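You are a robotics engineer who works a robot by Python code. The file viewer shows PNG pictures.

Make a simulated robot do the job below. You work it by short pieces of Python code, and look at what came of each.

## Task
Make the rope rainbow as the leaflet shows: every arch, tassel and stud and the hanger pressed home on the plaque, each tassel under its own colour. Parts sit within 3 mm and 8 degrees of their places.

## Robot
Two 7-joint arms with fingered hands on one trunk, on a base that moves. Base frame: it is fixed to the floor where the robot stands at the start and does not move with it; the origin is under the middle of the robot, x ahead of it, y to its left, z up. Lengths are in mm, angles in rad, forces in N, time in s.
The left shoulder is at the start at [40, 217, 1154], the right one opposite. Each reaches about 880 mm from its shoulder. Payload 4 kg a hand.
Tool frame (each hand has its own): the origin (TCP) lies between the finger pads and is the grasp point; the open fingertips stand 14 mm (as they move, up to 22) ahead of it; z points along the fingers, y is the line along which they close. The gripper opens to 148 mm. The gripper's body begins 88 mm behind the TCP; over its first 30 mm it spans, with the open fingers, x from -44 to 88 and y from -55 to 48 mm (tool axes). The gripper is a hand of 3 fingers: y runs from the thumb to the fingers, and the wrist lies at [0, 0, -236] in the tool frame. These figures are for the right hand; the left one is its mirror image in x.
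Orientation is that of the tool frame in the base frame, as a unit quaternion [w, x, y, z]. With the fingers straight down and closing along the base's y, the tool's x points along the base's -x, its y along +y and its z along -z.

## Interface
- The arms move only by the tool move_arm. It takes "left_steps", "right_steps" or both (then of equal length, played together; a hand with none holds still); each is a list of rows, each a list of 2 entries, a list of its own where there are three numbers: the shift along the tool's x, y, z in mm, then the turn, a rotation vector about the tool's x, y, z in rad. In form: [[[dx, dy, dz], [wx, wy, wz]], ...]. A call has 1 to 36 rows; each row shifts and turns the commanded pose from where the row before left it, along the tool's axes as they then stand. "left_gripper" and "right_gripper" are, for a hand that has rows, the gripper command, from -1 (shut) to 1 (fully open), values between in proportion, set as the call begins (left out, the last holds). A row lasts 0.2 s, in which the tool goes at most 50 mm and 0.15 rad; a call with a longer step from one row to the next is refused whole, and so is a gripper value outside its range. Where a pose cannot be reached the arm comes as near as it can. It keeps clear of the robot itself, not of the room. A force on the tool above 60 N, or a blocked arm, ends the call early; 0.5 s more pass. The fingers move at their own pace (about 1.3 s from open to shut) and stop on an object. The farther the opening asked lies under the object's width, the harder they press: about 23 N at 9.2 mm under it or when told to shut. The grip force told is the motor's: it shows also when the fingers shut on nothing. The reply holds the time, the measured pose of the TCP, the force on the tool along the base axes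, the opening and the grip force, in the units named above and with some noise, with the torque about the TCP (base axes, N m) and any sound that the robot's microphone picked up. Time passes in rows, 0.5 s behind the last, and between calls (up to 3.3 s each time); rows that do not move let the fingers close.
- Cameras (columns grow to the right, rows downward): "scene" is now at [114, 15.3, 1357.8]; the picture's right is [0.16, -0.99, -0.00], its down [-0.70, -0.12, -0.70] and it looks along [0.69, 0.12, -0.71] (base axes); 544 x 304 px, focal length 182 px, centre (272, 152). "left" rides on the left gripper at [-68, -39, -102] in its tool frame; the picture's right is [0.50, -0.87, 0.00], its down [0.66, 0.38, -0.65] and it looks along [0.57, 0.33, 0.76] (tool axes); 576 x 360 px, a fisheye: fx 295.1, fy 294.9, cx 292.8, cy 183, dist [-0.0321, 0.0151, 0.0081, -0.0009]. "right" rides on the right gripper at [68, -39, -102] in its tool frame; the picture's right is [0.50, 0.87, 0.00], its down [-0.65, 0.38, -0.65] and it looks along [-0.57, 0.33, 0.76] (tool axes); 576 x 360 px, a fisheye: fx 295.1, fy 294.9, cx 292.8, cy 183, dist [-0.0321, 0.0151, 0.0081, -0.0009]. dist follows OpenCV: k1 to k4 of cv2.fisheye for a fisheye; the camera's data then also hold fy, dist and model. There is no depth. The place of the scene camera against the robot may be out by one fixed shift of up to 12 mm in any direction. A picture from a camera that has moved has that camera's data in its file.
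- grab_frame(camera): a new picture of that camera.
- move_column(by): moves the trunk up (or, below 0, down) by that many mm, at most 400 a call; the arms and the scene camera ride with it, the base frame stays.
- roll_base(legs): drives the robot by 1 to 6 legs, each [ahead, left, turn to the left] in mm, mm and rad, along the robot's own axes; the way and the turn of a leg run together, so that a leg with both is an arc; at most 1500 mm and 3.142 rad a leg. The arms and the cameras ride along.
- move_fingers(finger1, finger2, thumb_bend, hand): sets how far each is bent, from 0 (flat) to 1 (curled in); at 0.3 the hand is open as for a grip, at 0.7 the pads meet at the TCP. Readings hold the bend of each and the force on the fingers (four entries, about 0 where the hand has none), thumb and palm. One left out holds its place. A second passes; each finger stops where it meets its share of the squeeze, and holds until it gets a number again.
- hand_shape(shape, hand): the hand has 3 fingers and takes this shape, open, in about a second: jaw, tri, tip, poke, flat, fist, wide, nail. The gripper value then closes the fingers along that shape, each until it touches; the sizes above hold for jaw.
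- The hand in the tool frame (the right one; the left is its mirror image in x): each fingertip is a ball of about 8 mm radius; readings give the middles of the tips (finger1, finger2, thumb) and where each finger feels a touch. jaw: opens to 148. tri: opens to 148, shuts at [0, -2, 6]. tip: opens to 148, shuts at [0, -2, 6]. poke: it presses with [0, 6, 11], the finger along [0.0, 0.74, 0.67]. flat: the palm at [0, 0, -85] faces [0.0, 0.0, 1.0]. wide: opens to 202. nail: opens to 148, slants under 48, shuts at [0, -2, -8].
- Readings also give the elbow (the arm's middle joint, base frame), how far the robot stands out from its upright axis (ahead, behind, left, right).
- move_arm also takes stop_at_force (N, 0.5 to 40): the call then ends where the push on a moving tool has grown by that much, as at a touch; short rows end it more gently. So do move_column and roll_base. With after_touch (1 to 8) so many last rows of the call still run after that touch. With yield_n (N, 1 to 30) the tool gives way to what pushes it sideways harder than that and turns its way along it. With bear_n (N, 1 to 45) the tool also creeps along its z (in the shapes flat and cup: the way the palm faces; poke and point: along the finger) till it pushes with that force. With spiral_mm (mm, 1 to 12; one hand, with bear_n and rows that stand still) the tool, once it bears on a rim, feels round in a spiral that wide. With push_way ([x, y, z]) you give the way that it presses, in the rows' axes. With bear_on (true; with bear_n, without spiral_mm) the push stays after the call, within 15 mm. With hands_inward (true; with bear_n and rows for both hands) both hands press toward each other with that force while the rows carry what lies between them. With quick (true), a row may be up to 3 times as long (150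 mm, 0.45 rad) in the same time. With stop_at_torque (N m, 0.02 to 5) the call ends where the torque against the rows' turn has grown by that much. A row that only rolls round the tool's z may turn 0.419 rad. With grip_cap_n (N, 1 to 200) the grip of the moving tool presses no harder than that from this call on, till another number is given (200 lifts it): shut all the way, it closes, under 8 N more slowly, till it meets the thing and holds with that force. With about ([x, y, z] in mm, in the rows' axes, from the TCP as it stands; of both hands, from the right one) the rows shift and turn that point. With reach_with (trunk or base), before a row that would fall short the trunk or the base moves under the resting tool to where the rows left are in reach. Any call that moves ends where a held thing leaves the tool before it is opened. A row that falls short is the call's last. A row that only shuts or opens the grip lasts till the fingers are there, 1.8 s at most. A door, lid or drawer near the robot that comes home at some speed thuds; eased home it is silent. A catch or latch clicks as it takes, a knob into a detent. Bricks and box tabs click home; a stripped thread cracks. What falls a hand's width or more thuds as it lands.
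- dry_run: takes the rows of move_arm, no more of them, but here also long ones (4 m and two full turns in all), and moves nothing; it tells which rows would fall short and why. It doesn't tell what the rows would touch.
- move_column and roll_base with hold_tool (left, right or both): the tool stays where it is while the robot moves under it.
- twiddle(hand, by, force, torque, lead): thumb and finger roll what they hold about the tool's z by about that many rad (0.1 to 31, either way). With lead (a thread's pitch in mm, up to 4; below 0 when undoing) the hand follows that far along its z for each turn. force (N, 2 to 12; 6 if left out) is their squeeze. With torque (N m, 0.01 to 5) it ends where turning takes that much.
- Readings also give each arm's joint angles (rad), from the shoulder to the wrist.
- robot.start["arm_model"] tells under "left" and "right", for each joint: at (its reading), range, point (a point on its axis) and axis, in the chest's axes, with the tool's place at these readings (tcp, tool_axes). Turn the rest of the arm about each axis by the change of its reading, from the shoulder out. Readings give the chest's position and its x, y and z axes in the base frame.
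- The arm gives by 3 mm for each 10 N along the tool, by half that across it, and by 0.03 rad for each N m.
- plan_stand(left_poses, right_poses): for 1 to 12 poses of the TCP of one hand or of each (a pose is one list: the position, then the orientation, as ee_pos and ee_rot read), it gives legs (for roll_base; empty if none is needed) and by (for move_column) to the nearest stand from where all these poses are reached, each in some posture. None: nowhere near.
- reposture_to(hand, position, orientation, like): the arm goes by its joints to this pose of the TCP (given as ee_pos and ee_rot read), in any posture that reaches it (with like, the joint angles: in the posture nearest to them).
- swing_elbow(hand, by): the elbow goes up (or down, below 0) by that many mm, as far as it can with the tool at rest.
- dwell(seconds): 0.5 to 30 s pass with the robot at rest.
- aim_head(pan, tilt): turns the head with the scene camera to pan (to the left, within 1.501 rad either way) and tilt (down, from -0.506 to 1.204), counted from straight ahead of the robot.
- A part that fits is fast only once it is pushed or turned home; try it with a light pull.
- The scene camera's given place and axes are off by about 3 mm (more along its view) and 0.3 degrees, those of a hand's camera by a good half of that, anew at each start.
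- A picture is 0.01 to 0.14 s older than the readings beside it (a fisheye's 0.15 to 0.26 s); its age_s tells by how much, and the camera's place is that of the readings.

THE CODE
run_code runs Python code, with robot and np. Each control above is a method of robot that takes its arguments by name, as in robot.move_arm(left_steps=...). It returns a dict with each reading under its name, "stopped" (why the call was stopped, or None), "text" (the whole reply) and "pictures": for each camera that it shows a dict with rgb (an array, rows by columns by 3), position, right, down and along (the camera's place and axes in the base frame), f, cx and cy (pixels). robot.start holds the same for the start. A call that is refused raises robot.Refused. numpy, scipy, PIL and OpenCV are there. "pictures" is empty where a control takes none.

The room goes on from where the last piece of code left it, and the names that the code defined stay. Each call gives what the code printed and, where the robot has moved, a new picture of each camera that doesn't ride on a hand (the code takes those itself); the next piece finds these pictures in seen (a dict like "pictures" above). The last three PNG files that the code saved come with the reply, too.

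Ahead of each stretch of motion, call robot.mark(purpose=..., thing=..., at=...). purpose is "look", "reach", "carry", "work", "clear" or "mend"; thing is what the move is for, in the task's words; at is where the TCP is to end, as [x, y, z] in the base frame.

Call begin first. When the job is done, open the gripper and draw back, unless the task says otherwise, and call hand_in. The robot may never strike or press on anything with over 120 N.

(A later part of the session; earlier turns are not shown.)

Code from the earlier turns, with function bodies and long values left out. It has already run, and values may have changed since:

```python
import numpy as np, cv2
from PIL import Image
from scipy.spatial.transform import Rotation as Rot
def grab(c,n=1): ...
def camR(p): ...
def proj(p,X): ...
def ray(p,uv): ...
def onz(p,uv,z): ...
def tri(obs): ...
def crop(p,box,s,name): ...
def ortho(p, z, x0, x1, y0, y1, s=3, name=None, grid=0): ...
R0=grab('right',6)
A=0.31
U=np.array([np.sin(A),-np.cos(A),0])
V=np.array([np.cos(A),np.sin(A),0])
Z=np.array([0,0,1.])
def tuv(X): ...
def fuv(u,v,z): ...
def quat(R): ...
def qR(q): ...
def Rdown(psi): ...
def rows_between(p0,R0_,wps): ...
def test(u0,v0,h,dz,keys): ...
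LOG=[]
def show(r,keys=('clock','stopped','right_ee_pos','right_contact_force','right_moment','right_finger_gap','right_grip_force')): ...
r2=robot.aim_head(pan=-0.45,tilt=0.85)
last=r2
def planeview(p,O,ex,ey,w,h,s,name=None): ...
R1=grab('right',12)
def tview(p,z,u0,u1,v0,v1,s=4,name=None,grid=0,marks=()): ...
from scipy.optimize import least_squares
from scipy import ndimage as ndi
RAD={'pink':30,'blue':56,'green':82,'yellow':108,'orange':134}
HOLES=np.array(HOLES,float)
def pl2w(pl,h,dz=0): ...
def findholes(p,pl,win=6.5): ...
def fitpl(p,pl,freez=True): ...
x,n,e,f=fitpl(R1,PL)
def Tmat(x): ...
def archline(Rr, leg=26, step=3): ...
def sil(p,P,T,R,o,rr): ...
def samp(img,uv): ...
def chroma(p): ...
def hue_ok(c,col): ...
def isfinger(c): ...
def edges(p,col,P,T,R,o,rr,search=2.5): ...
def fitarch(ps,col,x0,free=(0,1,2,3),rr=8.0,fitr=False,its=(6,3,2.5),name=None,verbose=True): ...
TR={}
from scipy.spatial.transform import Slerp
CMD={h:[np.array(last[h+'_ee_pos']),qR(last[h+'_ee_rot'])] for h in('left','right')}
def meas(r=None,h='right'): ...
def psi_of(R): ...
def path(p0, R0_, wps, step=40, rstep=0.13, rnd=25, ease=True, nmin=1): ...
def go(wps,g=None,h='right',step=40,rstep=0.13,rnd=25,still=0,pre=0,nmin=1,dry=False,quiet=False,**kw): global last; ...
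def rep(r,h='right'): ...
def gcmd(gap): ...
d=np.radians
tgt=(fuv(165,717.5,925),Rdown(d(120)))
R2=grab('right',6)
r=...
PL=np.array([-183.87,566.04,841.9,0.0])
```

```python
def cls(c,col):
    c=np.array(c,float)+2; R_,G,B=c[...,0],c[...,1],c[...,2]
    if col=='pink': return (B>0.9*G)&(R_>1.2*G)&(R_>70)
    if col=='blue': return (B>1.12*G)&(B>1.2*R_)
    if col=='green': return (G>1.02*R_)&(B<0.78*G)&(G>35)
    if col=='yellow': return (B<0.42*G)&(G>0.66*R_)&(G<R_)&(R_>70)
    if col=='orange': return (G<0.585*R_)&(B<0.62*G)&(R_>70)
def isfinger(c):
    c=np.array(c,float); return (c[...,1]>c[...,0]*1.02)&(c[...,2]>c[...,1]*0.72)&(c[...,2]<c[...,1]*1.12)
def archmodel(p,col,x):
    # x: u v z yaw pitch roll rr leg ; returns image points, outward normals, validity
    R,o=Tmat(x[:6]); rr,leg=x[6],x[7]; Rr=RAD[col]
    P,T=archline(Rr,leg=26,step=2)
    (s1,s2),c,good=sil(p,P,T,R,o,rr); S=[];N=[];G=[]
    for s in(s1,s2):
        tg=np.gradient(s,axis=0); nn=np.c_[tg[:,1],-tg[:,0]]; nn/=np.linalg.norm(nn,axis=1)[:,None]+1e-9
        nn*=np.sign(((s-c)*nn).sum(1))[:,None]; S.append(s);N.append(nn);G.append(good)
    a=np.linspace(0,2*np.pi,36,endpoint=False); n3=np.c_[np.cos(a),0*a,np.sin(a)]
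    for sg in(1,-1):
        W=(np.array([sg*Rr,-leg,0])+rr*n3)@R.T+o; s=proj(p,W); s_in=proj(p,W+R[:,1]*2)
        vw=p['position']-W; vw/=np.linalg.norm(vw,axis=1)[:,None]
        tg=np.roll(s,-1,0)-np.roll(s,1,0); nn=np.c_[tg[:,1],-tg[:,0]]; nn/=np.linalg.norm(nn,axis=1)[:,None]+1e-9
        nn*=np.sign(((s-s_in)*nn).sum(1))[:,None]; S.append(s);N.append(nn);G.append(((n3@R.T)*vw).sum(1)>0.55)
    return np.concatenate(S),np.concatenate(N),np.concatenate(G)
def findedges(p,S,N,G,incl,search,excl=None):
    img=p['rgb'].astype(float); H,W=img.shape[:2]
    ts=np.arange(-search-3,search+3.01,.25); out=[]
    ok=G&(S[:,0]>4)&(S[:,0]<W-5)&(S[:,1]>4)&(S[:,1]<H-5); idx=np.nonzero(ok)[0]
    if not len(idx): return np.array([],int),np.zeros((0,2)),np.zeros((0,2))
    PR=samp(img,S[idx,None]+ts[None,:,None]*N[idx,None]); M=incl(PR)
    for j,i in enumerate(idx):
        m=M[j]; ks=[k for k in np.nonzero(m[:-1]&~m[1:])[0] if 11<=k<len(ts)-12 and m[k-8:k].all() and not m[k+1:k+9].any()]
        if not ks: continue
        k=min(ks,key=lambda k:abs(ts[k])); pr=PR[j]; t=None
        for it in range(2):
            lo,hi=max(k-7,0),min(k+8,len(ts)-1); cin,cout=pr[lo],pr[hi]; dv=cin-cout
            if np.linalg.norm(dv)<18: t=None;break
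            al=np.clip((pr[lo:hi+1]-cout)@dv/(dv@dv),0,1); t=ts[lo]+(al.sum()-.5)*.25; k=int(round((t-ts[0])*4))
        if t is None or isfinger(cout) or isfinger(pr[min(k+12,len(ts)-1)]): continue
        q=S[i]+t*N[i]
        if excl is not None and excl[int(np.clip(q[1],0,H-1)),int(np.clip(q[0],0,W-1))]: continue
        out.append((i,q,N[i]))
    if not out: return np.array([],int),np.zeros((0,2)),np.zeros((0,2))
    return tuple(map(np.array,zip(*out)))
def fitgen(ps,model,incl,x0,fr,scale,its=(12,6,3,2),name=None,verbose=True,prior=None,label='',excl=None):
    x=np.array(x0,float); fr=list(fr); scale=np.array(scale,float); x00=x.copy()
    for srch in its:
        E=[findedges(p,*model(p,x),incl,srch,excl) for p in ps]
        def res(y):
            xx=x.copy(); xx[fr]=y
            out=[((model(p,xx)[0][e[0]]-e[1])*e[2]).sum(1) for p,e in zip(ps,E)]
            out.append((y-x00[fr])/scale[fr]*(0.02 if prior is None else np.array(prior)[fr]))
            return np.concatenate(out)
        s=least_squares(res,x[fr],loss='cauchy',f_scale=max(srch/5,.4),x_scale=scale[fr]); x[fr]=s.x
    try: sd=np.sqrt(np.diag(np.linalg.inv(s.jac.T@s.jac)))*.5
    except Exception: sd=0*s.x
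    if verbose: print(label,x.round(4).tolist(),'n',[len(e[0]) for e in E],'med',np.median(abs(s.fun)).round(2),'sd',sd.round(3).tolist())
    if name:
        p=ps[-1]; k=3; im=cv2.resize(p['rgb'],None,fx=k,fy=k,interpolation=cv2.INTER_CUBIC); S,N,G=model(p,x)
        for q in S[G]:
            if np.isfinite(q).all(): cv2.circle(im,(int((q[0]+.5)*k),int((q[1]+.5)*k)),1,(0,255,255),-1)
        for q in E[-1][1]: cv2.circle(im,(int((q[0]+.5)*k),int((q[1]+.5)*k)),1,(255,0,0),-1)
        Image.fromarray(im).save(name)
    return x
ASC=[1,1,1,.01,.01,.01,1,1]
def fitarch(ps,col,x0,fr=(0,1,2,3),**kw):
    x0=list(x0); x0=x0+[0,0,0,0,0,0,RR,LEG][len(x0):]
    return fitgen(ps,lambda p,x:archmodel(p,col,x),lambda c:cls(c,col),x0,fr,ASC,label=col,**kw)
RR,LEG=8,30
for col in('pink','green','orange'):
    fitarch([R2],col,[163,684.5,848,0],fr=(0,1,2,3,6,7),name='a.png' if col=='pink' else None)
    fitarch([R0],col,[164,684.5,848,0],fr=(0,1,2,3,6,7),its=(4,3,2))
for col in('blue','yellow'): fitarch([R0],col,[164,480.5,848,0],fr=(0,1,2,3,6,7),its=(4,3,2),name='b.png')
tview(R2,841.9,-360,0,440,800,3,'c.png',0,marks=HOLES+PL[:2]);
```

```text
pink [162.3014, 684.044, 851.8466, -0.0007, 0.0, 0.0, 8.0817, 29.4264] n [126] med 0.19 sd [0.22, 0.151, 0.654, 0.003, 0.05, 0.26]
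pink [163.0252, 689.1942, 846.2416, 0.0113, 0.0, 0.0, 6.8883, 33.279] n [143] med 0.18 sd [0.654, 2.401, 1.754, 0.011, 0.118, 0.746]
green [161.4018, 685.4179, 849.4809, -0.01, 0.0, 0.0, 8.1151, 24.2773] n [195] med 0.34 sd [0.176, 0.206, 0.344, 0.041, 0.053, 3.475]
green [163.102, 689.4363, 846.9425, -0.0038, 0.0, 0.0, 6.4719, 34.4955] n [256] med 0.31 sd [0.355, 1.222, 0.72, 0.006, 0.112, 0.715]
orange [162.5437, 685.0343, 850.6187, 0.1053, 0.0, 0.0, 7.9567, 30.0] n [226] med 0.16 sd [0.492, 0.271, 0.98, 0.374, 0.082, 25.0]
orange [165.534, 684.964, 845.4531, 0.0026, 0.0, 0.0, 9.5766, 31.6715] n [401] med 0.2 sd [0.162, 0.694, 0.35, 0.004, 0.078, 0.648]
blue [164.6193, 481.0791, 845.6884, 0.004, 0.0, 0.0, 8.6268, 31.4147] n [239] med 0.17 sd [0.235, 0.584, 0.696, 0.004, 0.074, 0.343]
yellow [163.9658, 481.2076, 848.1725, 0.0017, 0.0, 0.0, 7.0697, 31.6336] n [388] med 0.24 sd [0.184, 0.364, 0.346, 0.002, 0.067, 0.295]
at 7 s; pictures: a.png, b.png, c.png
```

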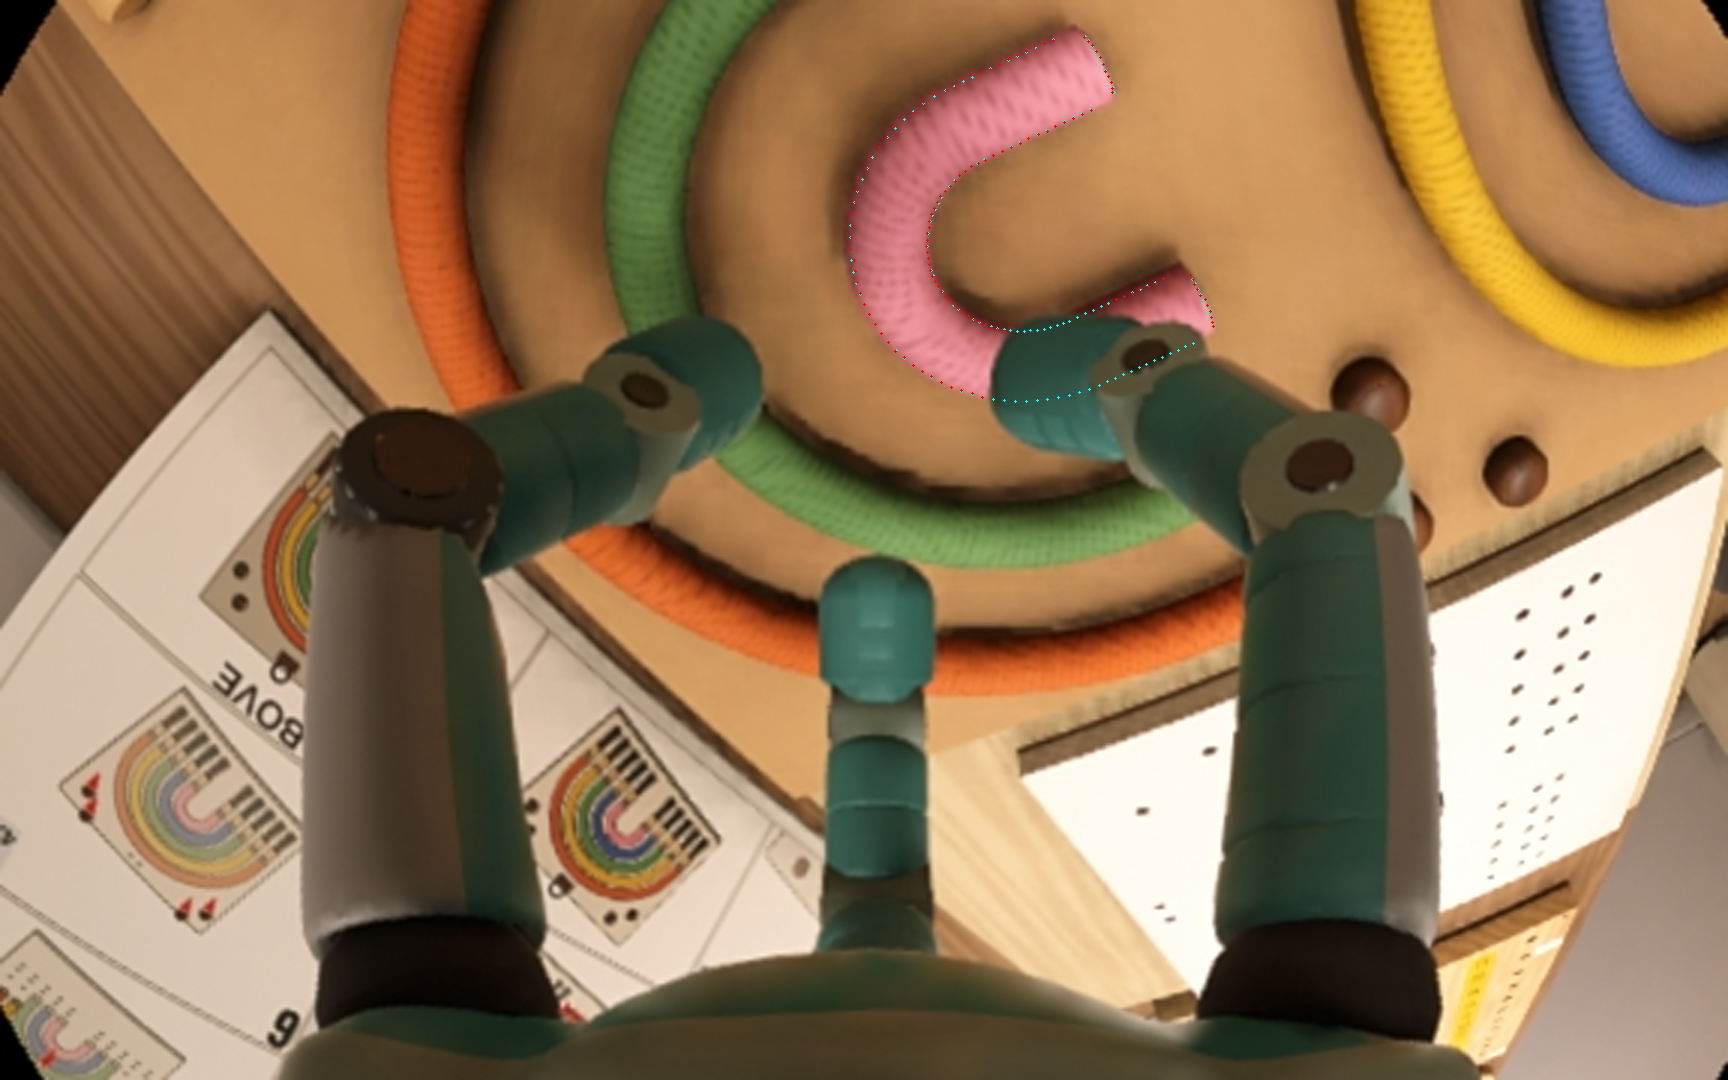

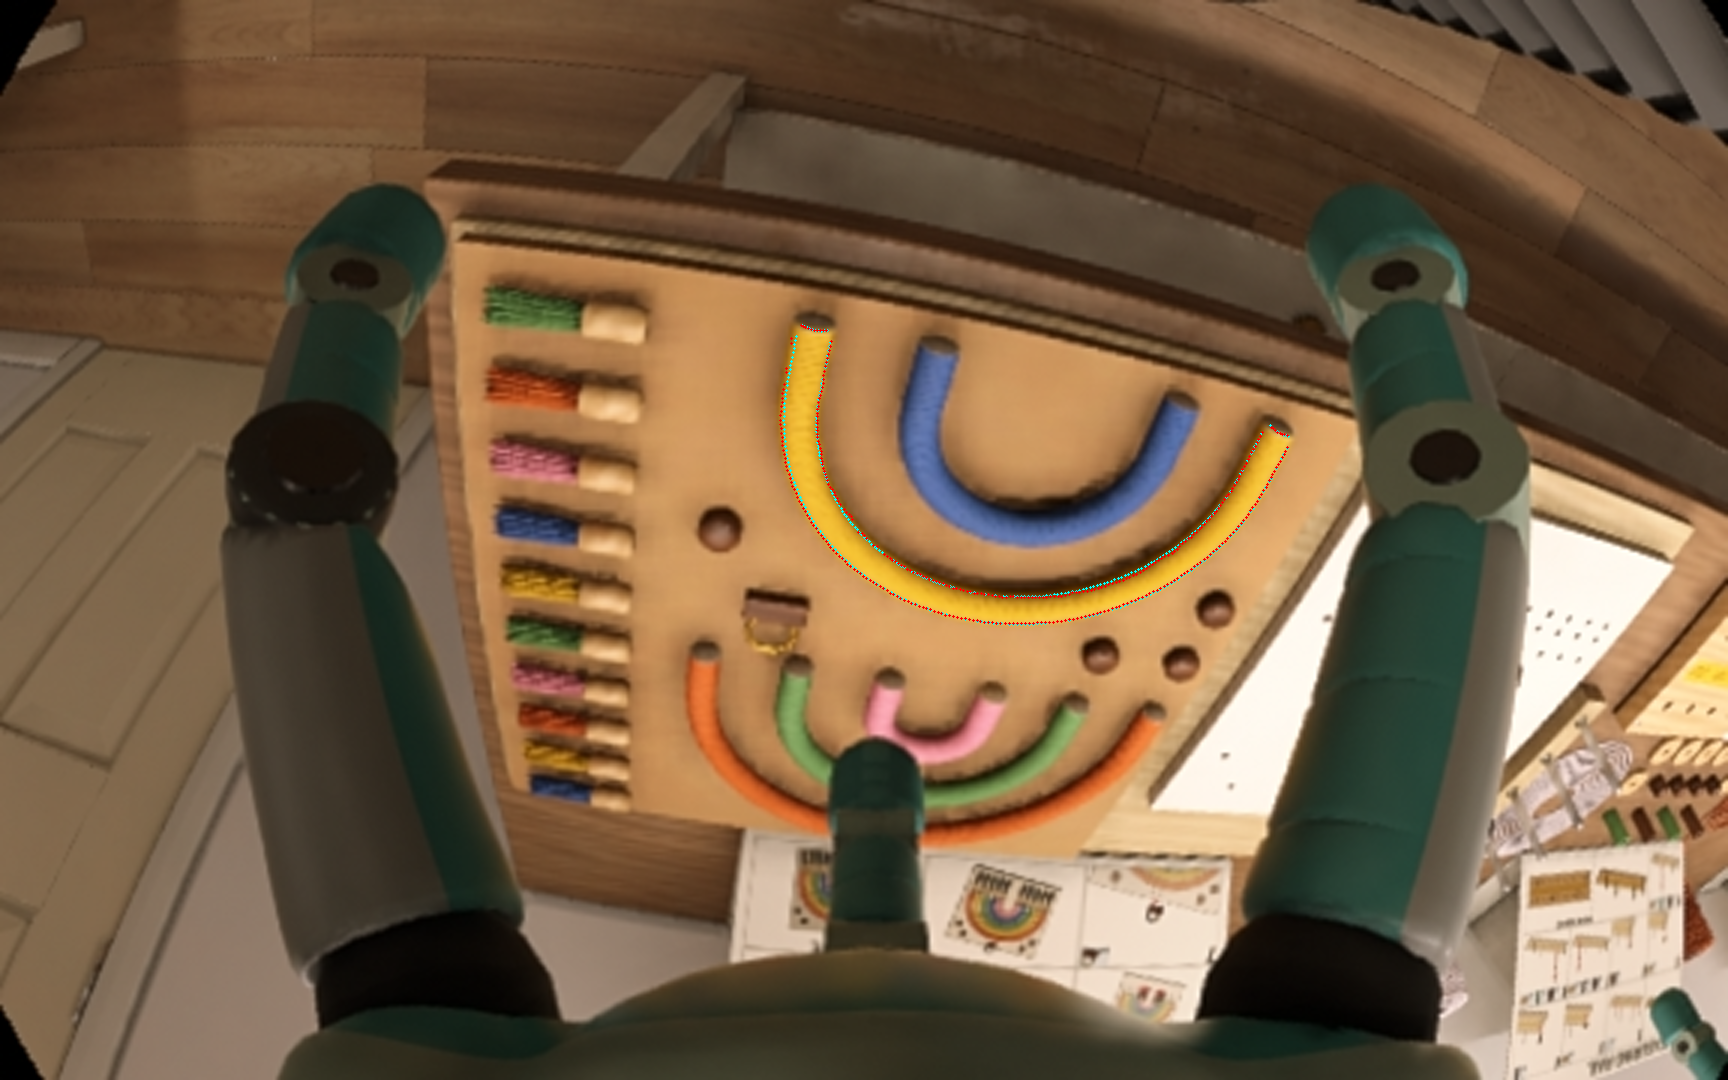

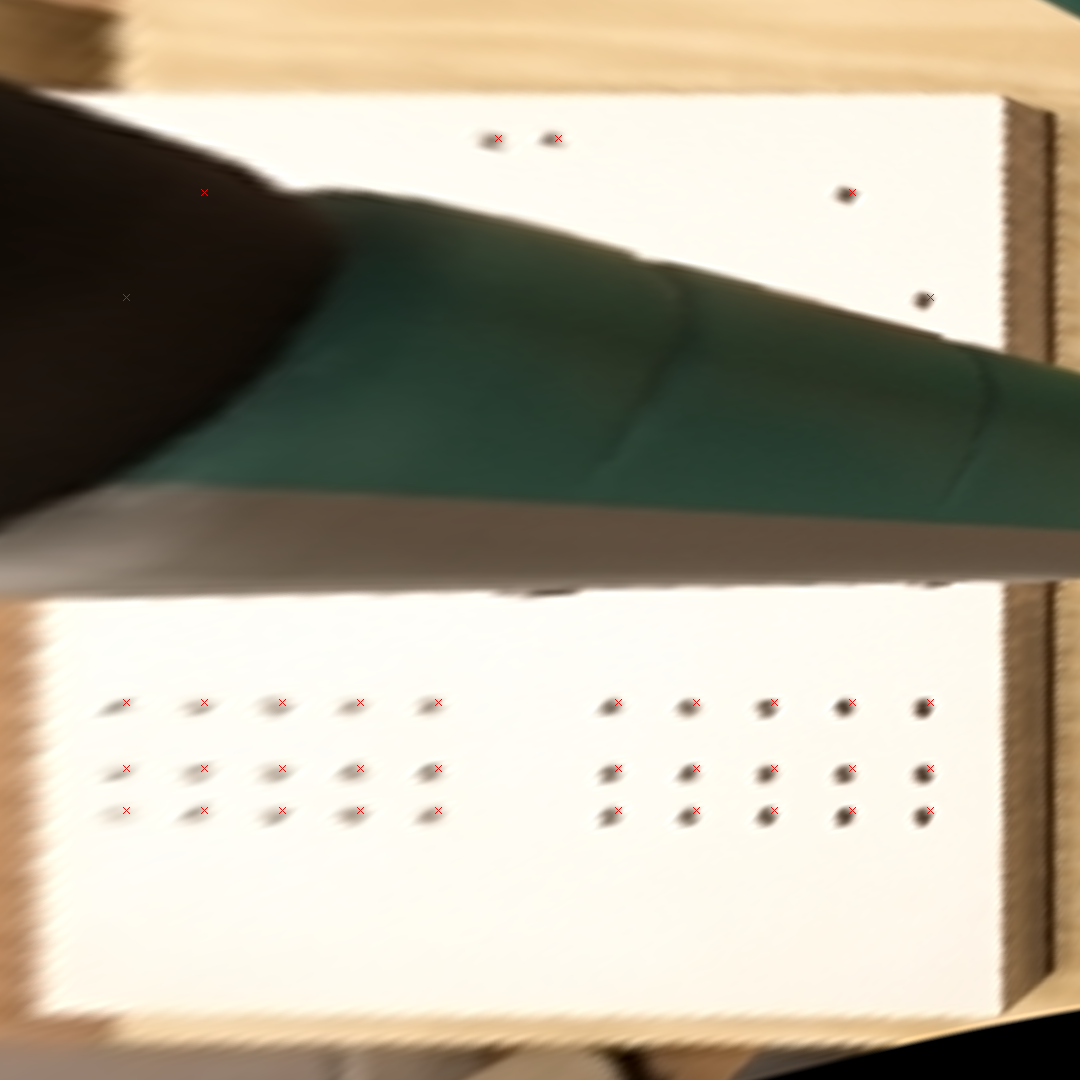

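```python
MC=np.array([68,-39,-102.])
_a=np.array([[0.5003,0.8658,-0.0003],[-0.6561,0.3789,-0.6527],[-0.565,0.3267,0.7576]]).T
_u,_s,_v=np.linalg.svd(_a); MR=_u@_v
def toolofcam(p): R=camR(p)@MR.T; return p['position']-R@MC,R
def look(n=4,name=None):
    p=grab('right',n); tp,R=toolofcam(p); p['cmd']=[CMD['right'][0].copy(),CMD['right'][1].copy()]; p['meas']=meas()
    print('cam-tool',tuv(tp).round(1),'-meas',tuv(tp-meas()[0]).round(1),'-cmd',tuv(tp-CMD['right'][0]).round(1),'rot-cmd',tuv(Rot.from_matrix(R@CMD['right'][1].T).as_rotvec()).round(4))
    if name: crop(p,(0,0,576,360),3,name)
    PICS.append(p); return p
PICS=[]
r=go([(fuv(159.6,716.3,885),Rdown(d(120))),(fuv(159.4,716.3,866),Rdown(d(120)))],step=30,rnd=10,still=1)
R3=look(name='b.png')
x=fitarch([R3],'pink',[162,684.,851,0],fr=(0,1,2,3,6,7),name='a.png')
print(x[:3]-tuv(toolofcam(R3)[0]))
```

```text
t=8.2 stop=None uvz=[160.5 718.8 867.1] cmd=[159.4 716.3 866. ] psi=120.40 zax=[ 0.002 -0.004 -1.   ] F=[ 0.1  0.3 -0.1] M=[ 0.03 -0.01  0.02] gap=40.5 grip=0.0 ff=[0.1, 0.1, 0.0, 0.0, 0.1, 0.1] tips=[[23.8, 13.8, 5.8], [-24.2, 14.3, 6.1], [-0.2, -28.0, 6.5]] ["right joints allow a turn about the tool's z of: [1.92, -4.538]"]
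cam-tool [161.9 717.6 865.9] -meas [ 1.3 -1.2 -1.2] -cmd [ 2.5  1.3 -0.1] rot-cmd [-0.0046 -0.0008  0.0071]
pink [161.4952, 684.9163, 843.1912, 0.0259, 0.0, 0.0, 8.5053, 31.3226] n [113] med 0.25 sd [0.195, 0.152, 0.411, 0.01, 0.057, 0.468]
[ -0.37379839 -32.67690178 -22.67427812]
at 8 s; pictures: scene, b.png, a.png
```

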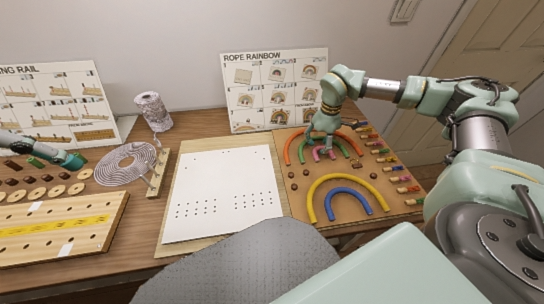

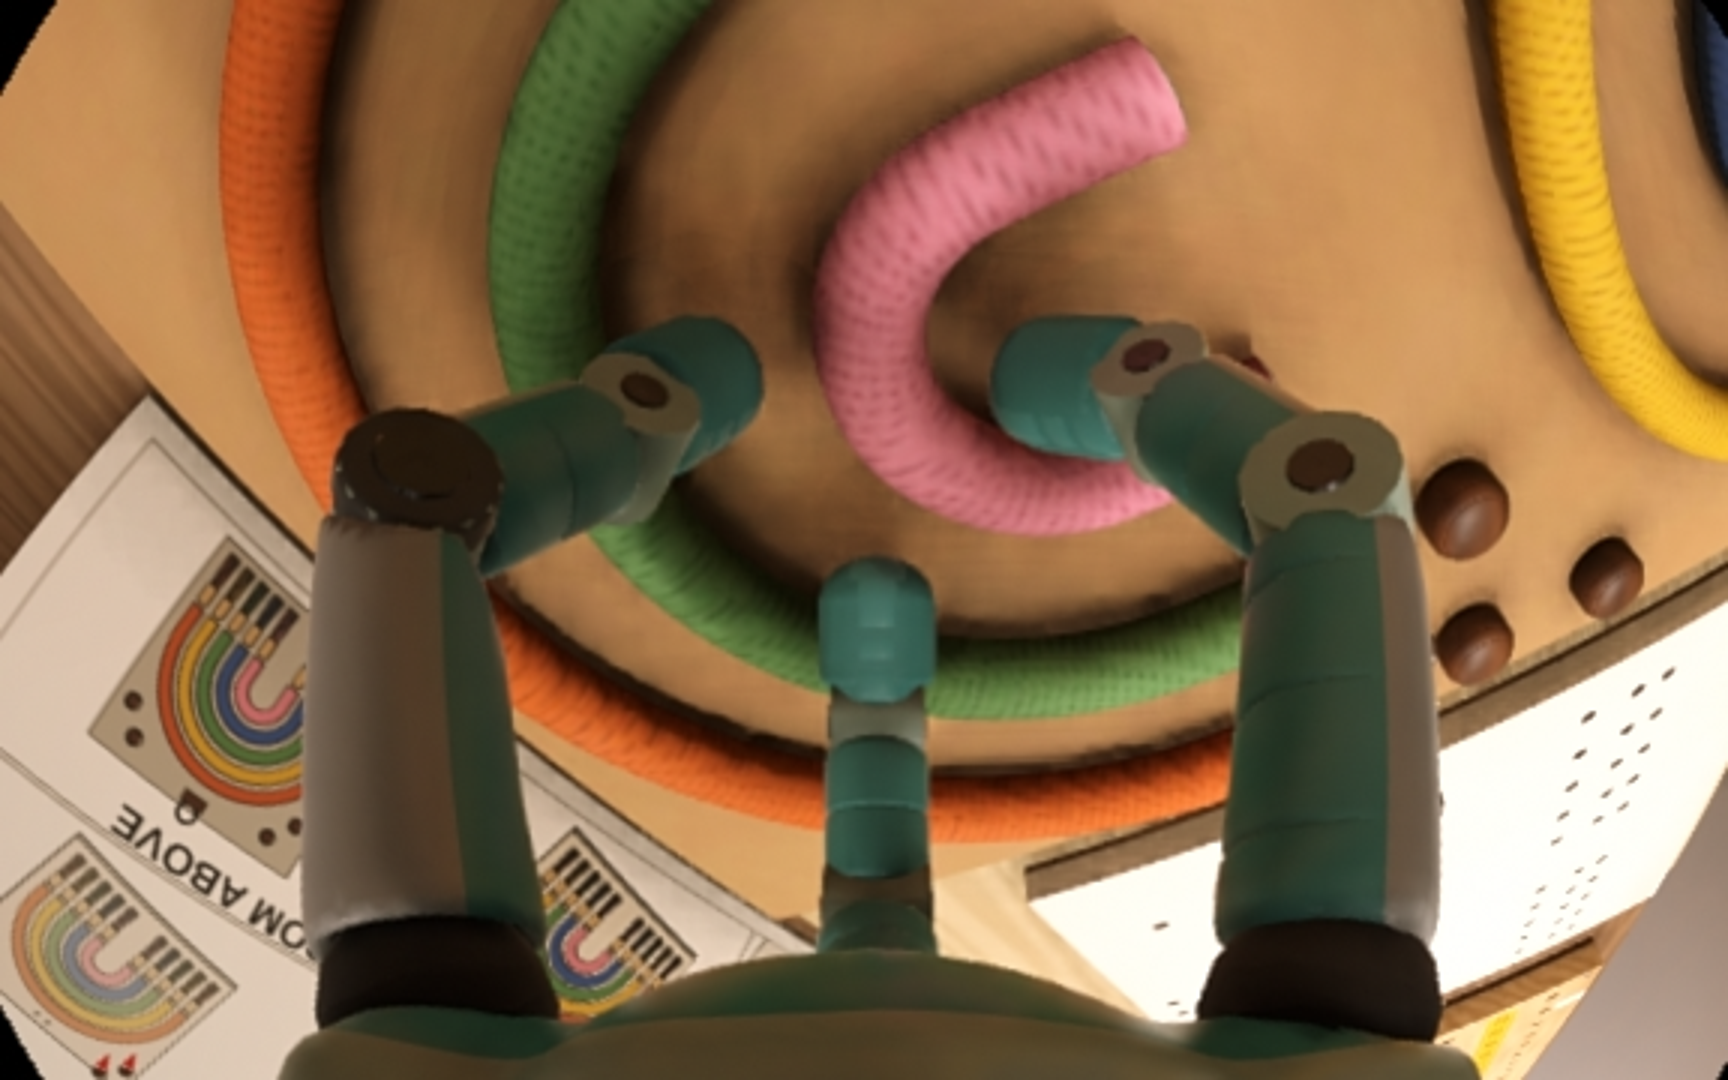

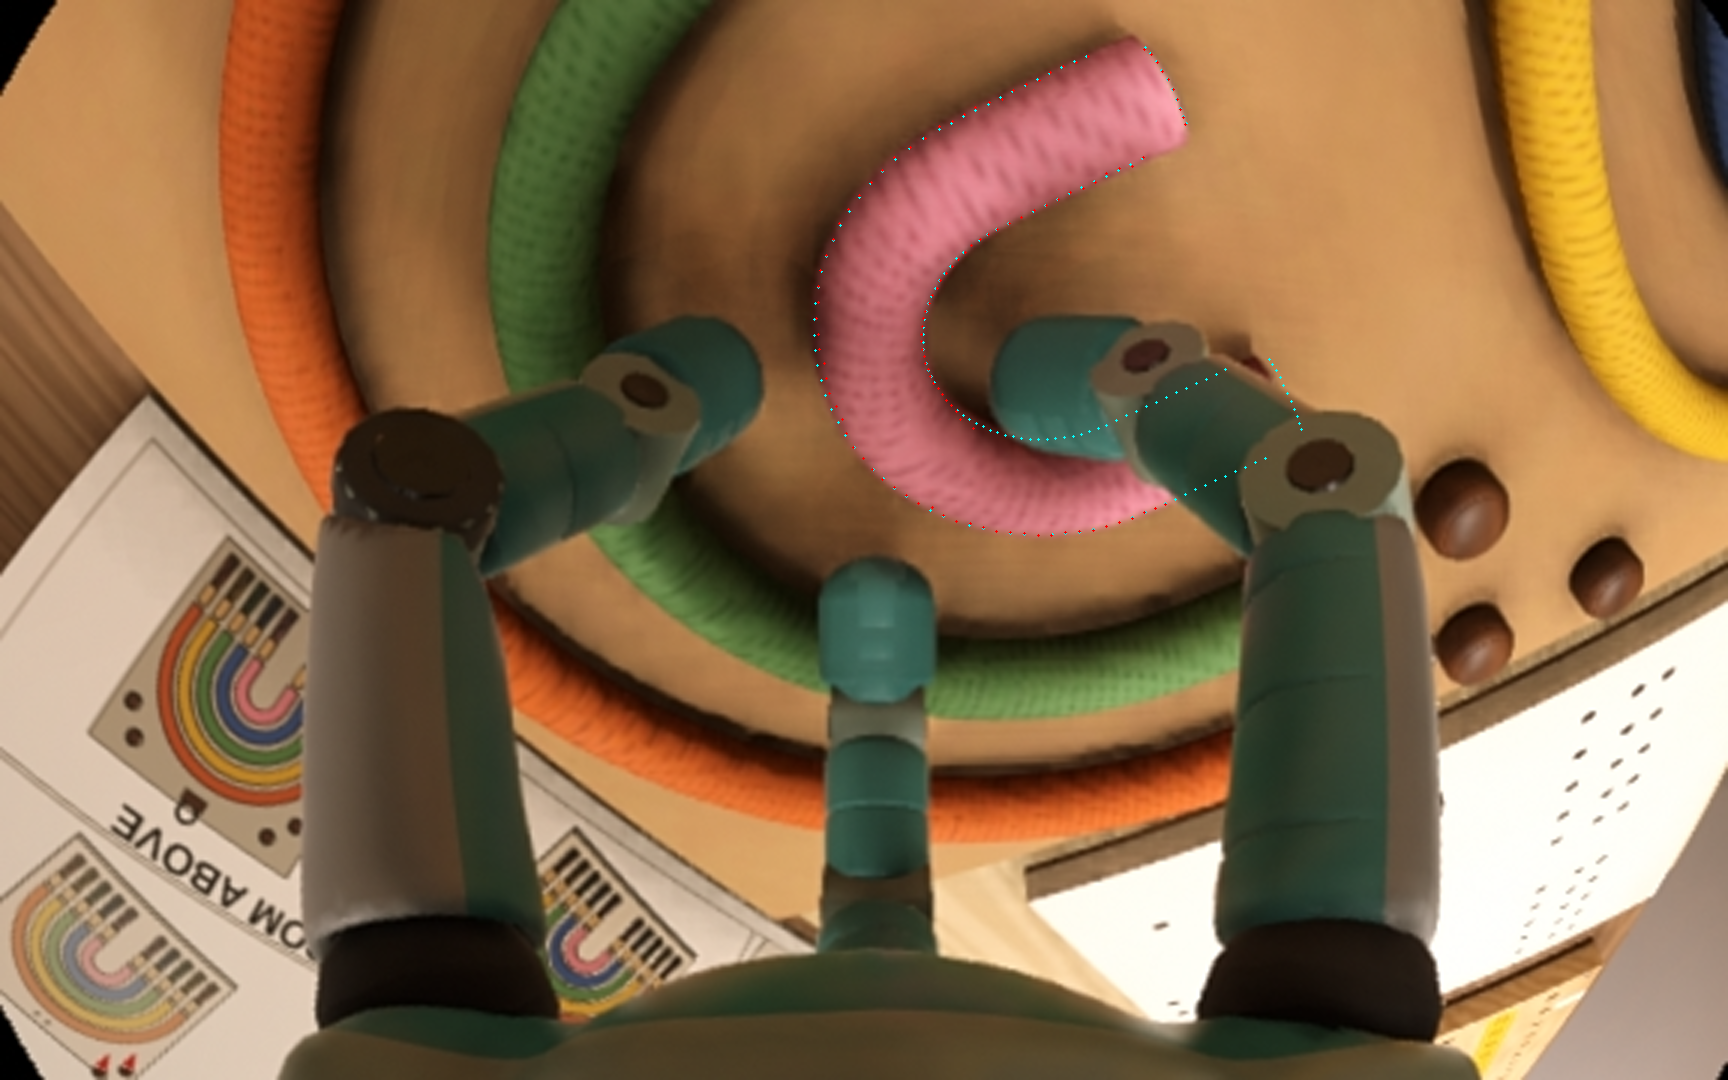

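```python
for col in('pink','green','orange'):
    x=fitarch([R2,R3],col,[162,684.5,847,0],fr=(0,1,2,3,6,7))
def withpose(p,pos,R):
    q=dict(p); q['position']=pos+R@MC; C=R@MR; q['right'],q['down'],q['along']=C.T; return q
for col in('pink','green','orange'):
    x=fitarch([withpose(R2,fuv(165,717.5,925)+fuv(1.8,.8,0.3),toolofcam(R2)[1]),withpose(R3,fuv(159.4,716.3,866)+fuv(1.8,.8,.3),toolofcam(R3)[1])],col,[162,684.5,847,0],fr=(0,1,2,3,6,7))
for p in (R0,R2,R3): 
    try: print(fitpl(p,PL)[:3])
    except Exception as e: print(e)
```

```text
pink [159.181, 685.8103, 840.1459, 0.0099, 0.0, 0.0, 8.5623, 32.6817] n [111, 86] med 0.49 sd [0.16, 0.145, 0.393, 0.005, 0.066, 0.285]
green [160.4345, 687.4629, 845.2642, 0.0275, 0.0, 0.0, 8.659, 24.4799] n [179, 94] med 0.71 sd [0.22, 0.236, 0.506, 0.055, 0.054, 4.638]
orange [157.8279, 689.33, 844.0864, -0.0466, 0.0, 0.0, 8.7396, 25.6436] n [206, 155] med 0.72 sd [0.166, 0.249, 0.21, 0.04, 0.051, 5.215]
pink [158.472, 685.449, 840.4789, 0.0019, 0.0, 0.0, 8.5125, 32.4398] n [110, 85] med 0.47 sd [0.165, 0.146, 0.418, 0.004, 0.067, 0.256]
green [159.8504, 685.7642, 847.7056, 0.0008, 0.0, 0.0, 8.2583, 24.7534] n [193, 98] med 0.57 sd [0.11, 0.2, 0.257, 0.034, 0.055, 2.839]
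orange [157.7562, 687.7815, 845.101, -0.0162, 0.0, 0.0, 8.6332, 30.0] n [214, 158] med 0.68 sd [0.165, 0.252, 0.215, 0.048, 0.048, 25.0]
(array([-182.69450778,  565.09880542,  839.30520269,    0.00035458]), 8, np.float64(0.09086435382242553))
(array([-184.85349977,  564.85326324,  842.80027313,   -0.00123654]), 28, np.float64(0.10433500461739761))
operands could not be broadcast together with shapes (0,2) (0,)
at 8 s; pictures: none, as the robot has not moved
```

```python
x=fitarch([R3],'pink',[162,684.,847,0],fr=(0,1,3))
print(x[:3]-tuv(toolofcam(R3)[0]))
r=go([(fuv(159.6,716.4,848),Rdown(d(119.8)))],step=3,stop_at_force=3)
R4=look(name='b.png')
x=fitarch([R4],'pink',[162,684.,847,0],fr=(0,1,2,3,6,7),name='a.png')
print(x[:3]-tuv(toolofcam(R4)[0]))
```

```text
pink [162.6156, 683.8438, 847.0, 0.0388, 0.0, 0.0, 8.0, 30.0] n [115] med 0.61 sd [0.079, 0.079, 0.004]
[  0.74663265 -33.74940918 -18.86551242]
t=10.0 stop=stopped in row 7 (right hand): the force on the tool changed by as much as was asked; the commanded pose now lies on the row's line, as far along as the tool got uvz=[160.4 715.6 859. ] cmd=[160.4 715.6 859. ] psi=120.29 zax=[ 0.002 -0.004 -1.   ] F=[-0.2  0.3  1.1] M=[ 0.02 -0.05  0.02] gap=40.4 grip=0.1 ff=[0.0, 0.2, 0.0, 0.0, 1.1, 0.0] tips=[[23.8, 13.8, 5.8], [-24.2, 14.3, 6.1], [-0.2, -28.0, 6.5]] ["right joints allow a turn about the tool's z of: [1.92, -4.538]", "stopped in row 7 (right hand): the force on the tool changed by as much as was asked; the commanded pose now lies on the row's line, as far along as the tool got"]
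cam-tool [160.5 717.6 857.8] -meas [ 0.   2.  -1.2] -cmd [ 0.   2.  -1.2] rot-cmd [ 0.0001  0.0022 -0.0014]
pink [161.4203, 685.5645, 847.1756, 0.0078, 0.0, 0.0, 8.5529, 30.9313] n [114] med 0.26 sd [0.18, 0.146, 0.357, 0.007, 0.053, 0.365]
[  0.95825708 -31.99234708 -10.66415736]
at 10 s; pictures: scene, b.png, a.png
```

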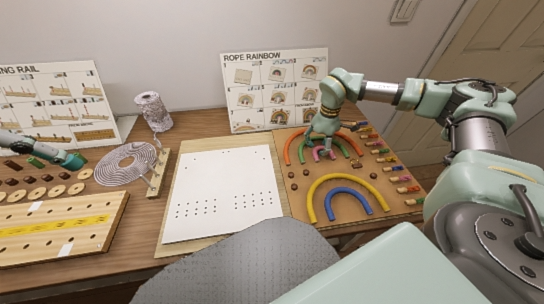

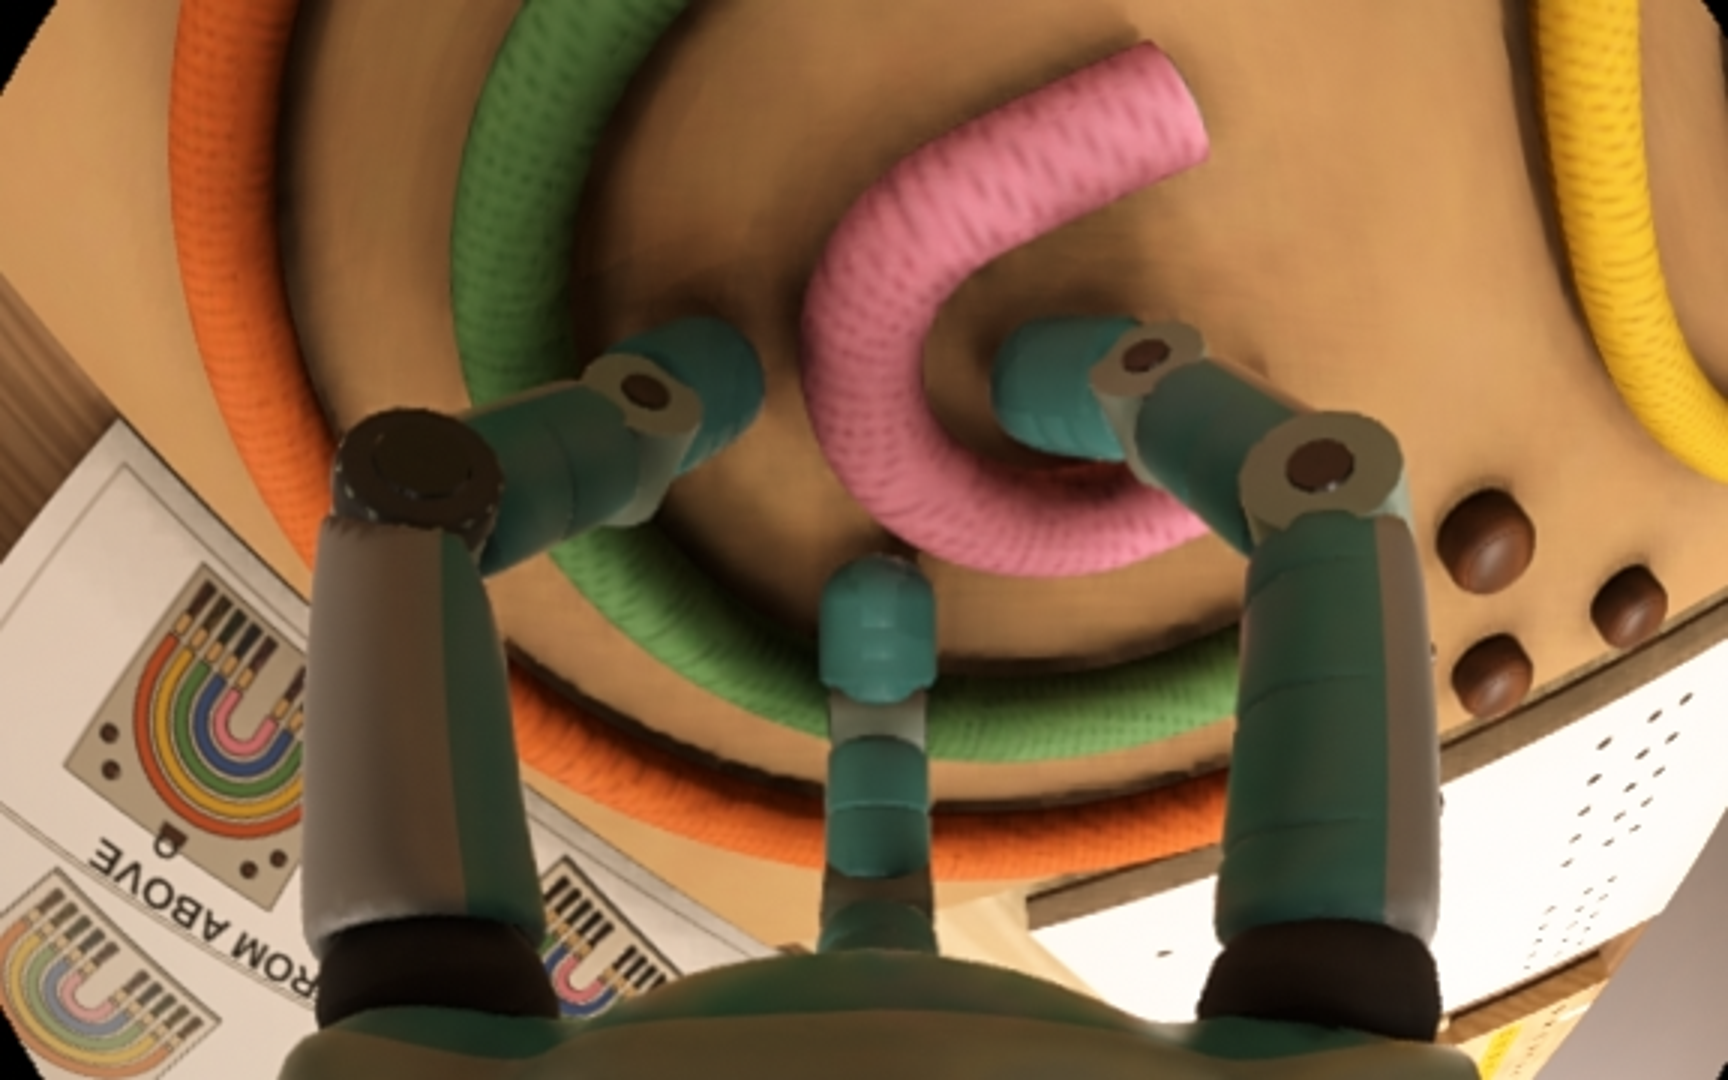

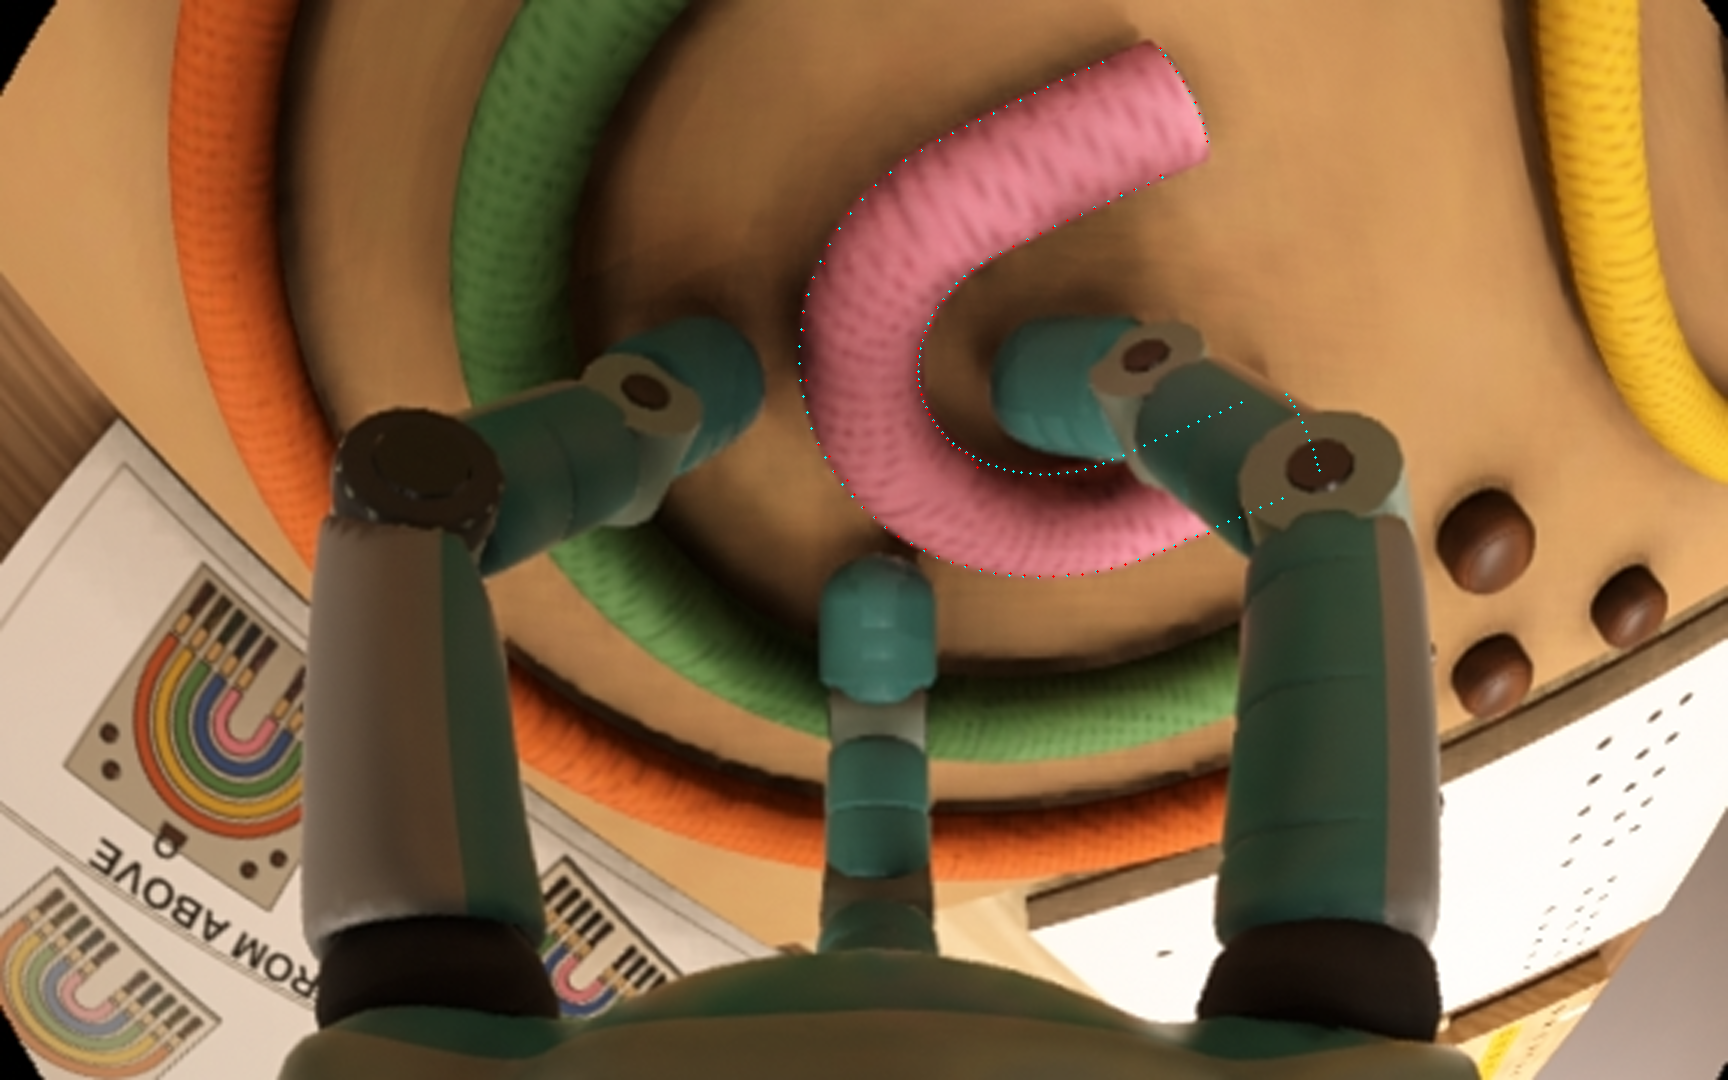

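```python
print(last['text'])
S2=grab('scene',6)
# tray corners
print(tuv(tri([(R1,np.array([548,178])/3),(R2,np.array([925,750])/3)])[0]))
crop(R4,(170,70,430,260),6,'a.png')
crop(R4,(420,130,576,330),6,'b.png')
```

```text
clock: 10.0
left_ee_pos: [317.5, 560.3, 1132.4]
left_ee_rot: [-0.002, -0.297, 0.955, -0.002]
left_contact_force: [-0.4, 0.2, -0.6]
left_moment: [-0.01, -0.03, -0.01]
left_finger_gap: 147.8
left_grip_force: 0.1
left_shape: jaw
left_bend: [0.3, 0.3, 0.3]
left_finger forces: [0.0, 0.0, 0.0, 0.1, 0.1, 0.1]
left_fingertips: [[-71.7, 40.7, 5.9], [70.8, 41.0, 5.4], [0.6, -82.2, 6.4]]
left_joint angles: [2.053, 0.888, -1.452, 2.016, -1.958, 2.374, -1.237]
left_elbow: [85.8, 687.7, 1274.9]
right_ee_pos: [730.4, 65.5, 859.0]
right_ee_rot: [-0.002, -0.407, 0.913, -0.001]
right_contact_force: [0.2, 0.3, 1.1]
right_moment: [-0.04, -0.03, 0.02]
right_finger_gap: 40.4
right_grip_force: 0.1
right_shape: jaw
right_bend: [0.59, 0.59, 0.59]
right_finger forces: [0.0, 0.2, 0.0, 0.0, 1.1, 0.0]
right_fingertips: [[23.8, 13.8, 5.8], [-24.2, 14.3, 6.1], [-0.2, -28.0, 6.5]]
right_touch: [-, -, [-1.0, -29.8, 14.7]]
right_joint angles: [1.419, 1.185, -1.562, 1.843, -2.206, 1.761, 1.452]
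right_elbow: [614.1, -188.0, 1130.7]
right joints allow a turn about the tool's z of: [1.92, -4.538]
trunk travel left (down, up): [-325.0, 181.0]
robot x, y, heading: [141.0, 141.5, 0.599]
stands out: [498.0, 276.0, 548.0, 612.0]
chest position: [143.3, 147.2, 1153.7]
chest axes: [[0.8242, 0.5663, -0.0037], [-0.5663, 0.8242, 0.0005], [0.0033, 0.0017, 1.0]]
head pan, tilt: [-0.45, 0.848]
stopped in row 7 (right hand): the force on the tool changed by as much as was asked; the commanded pose now lies on the row's line, as far along as the tool got
[  0.29194756 770.09184831 826.72029081]
at 10 s; pictures: a.png, b.png
```

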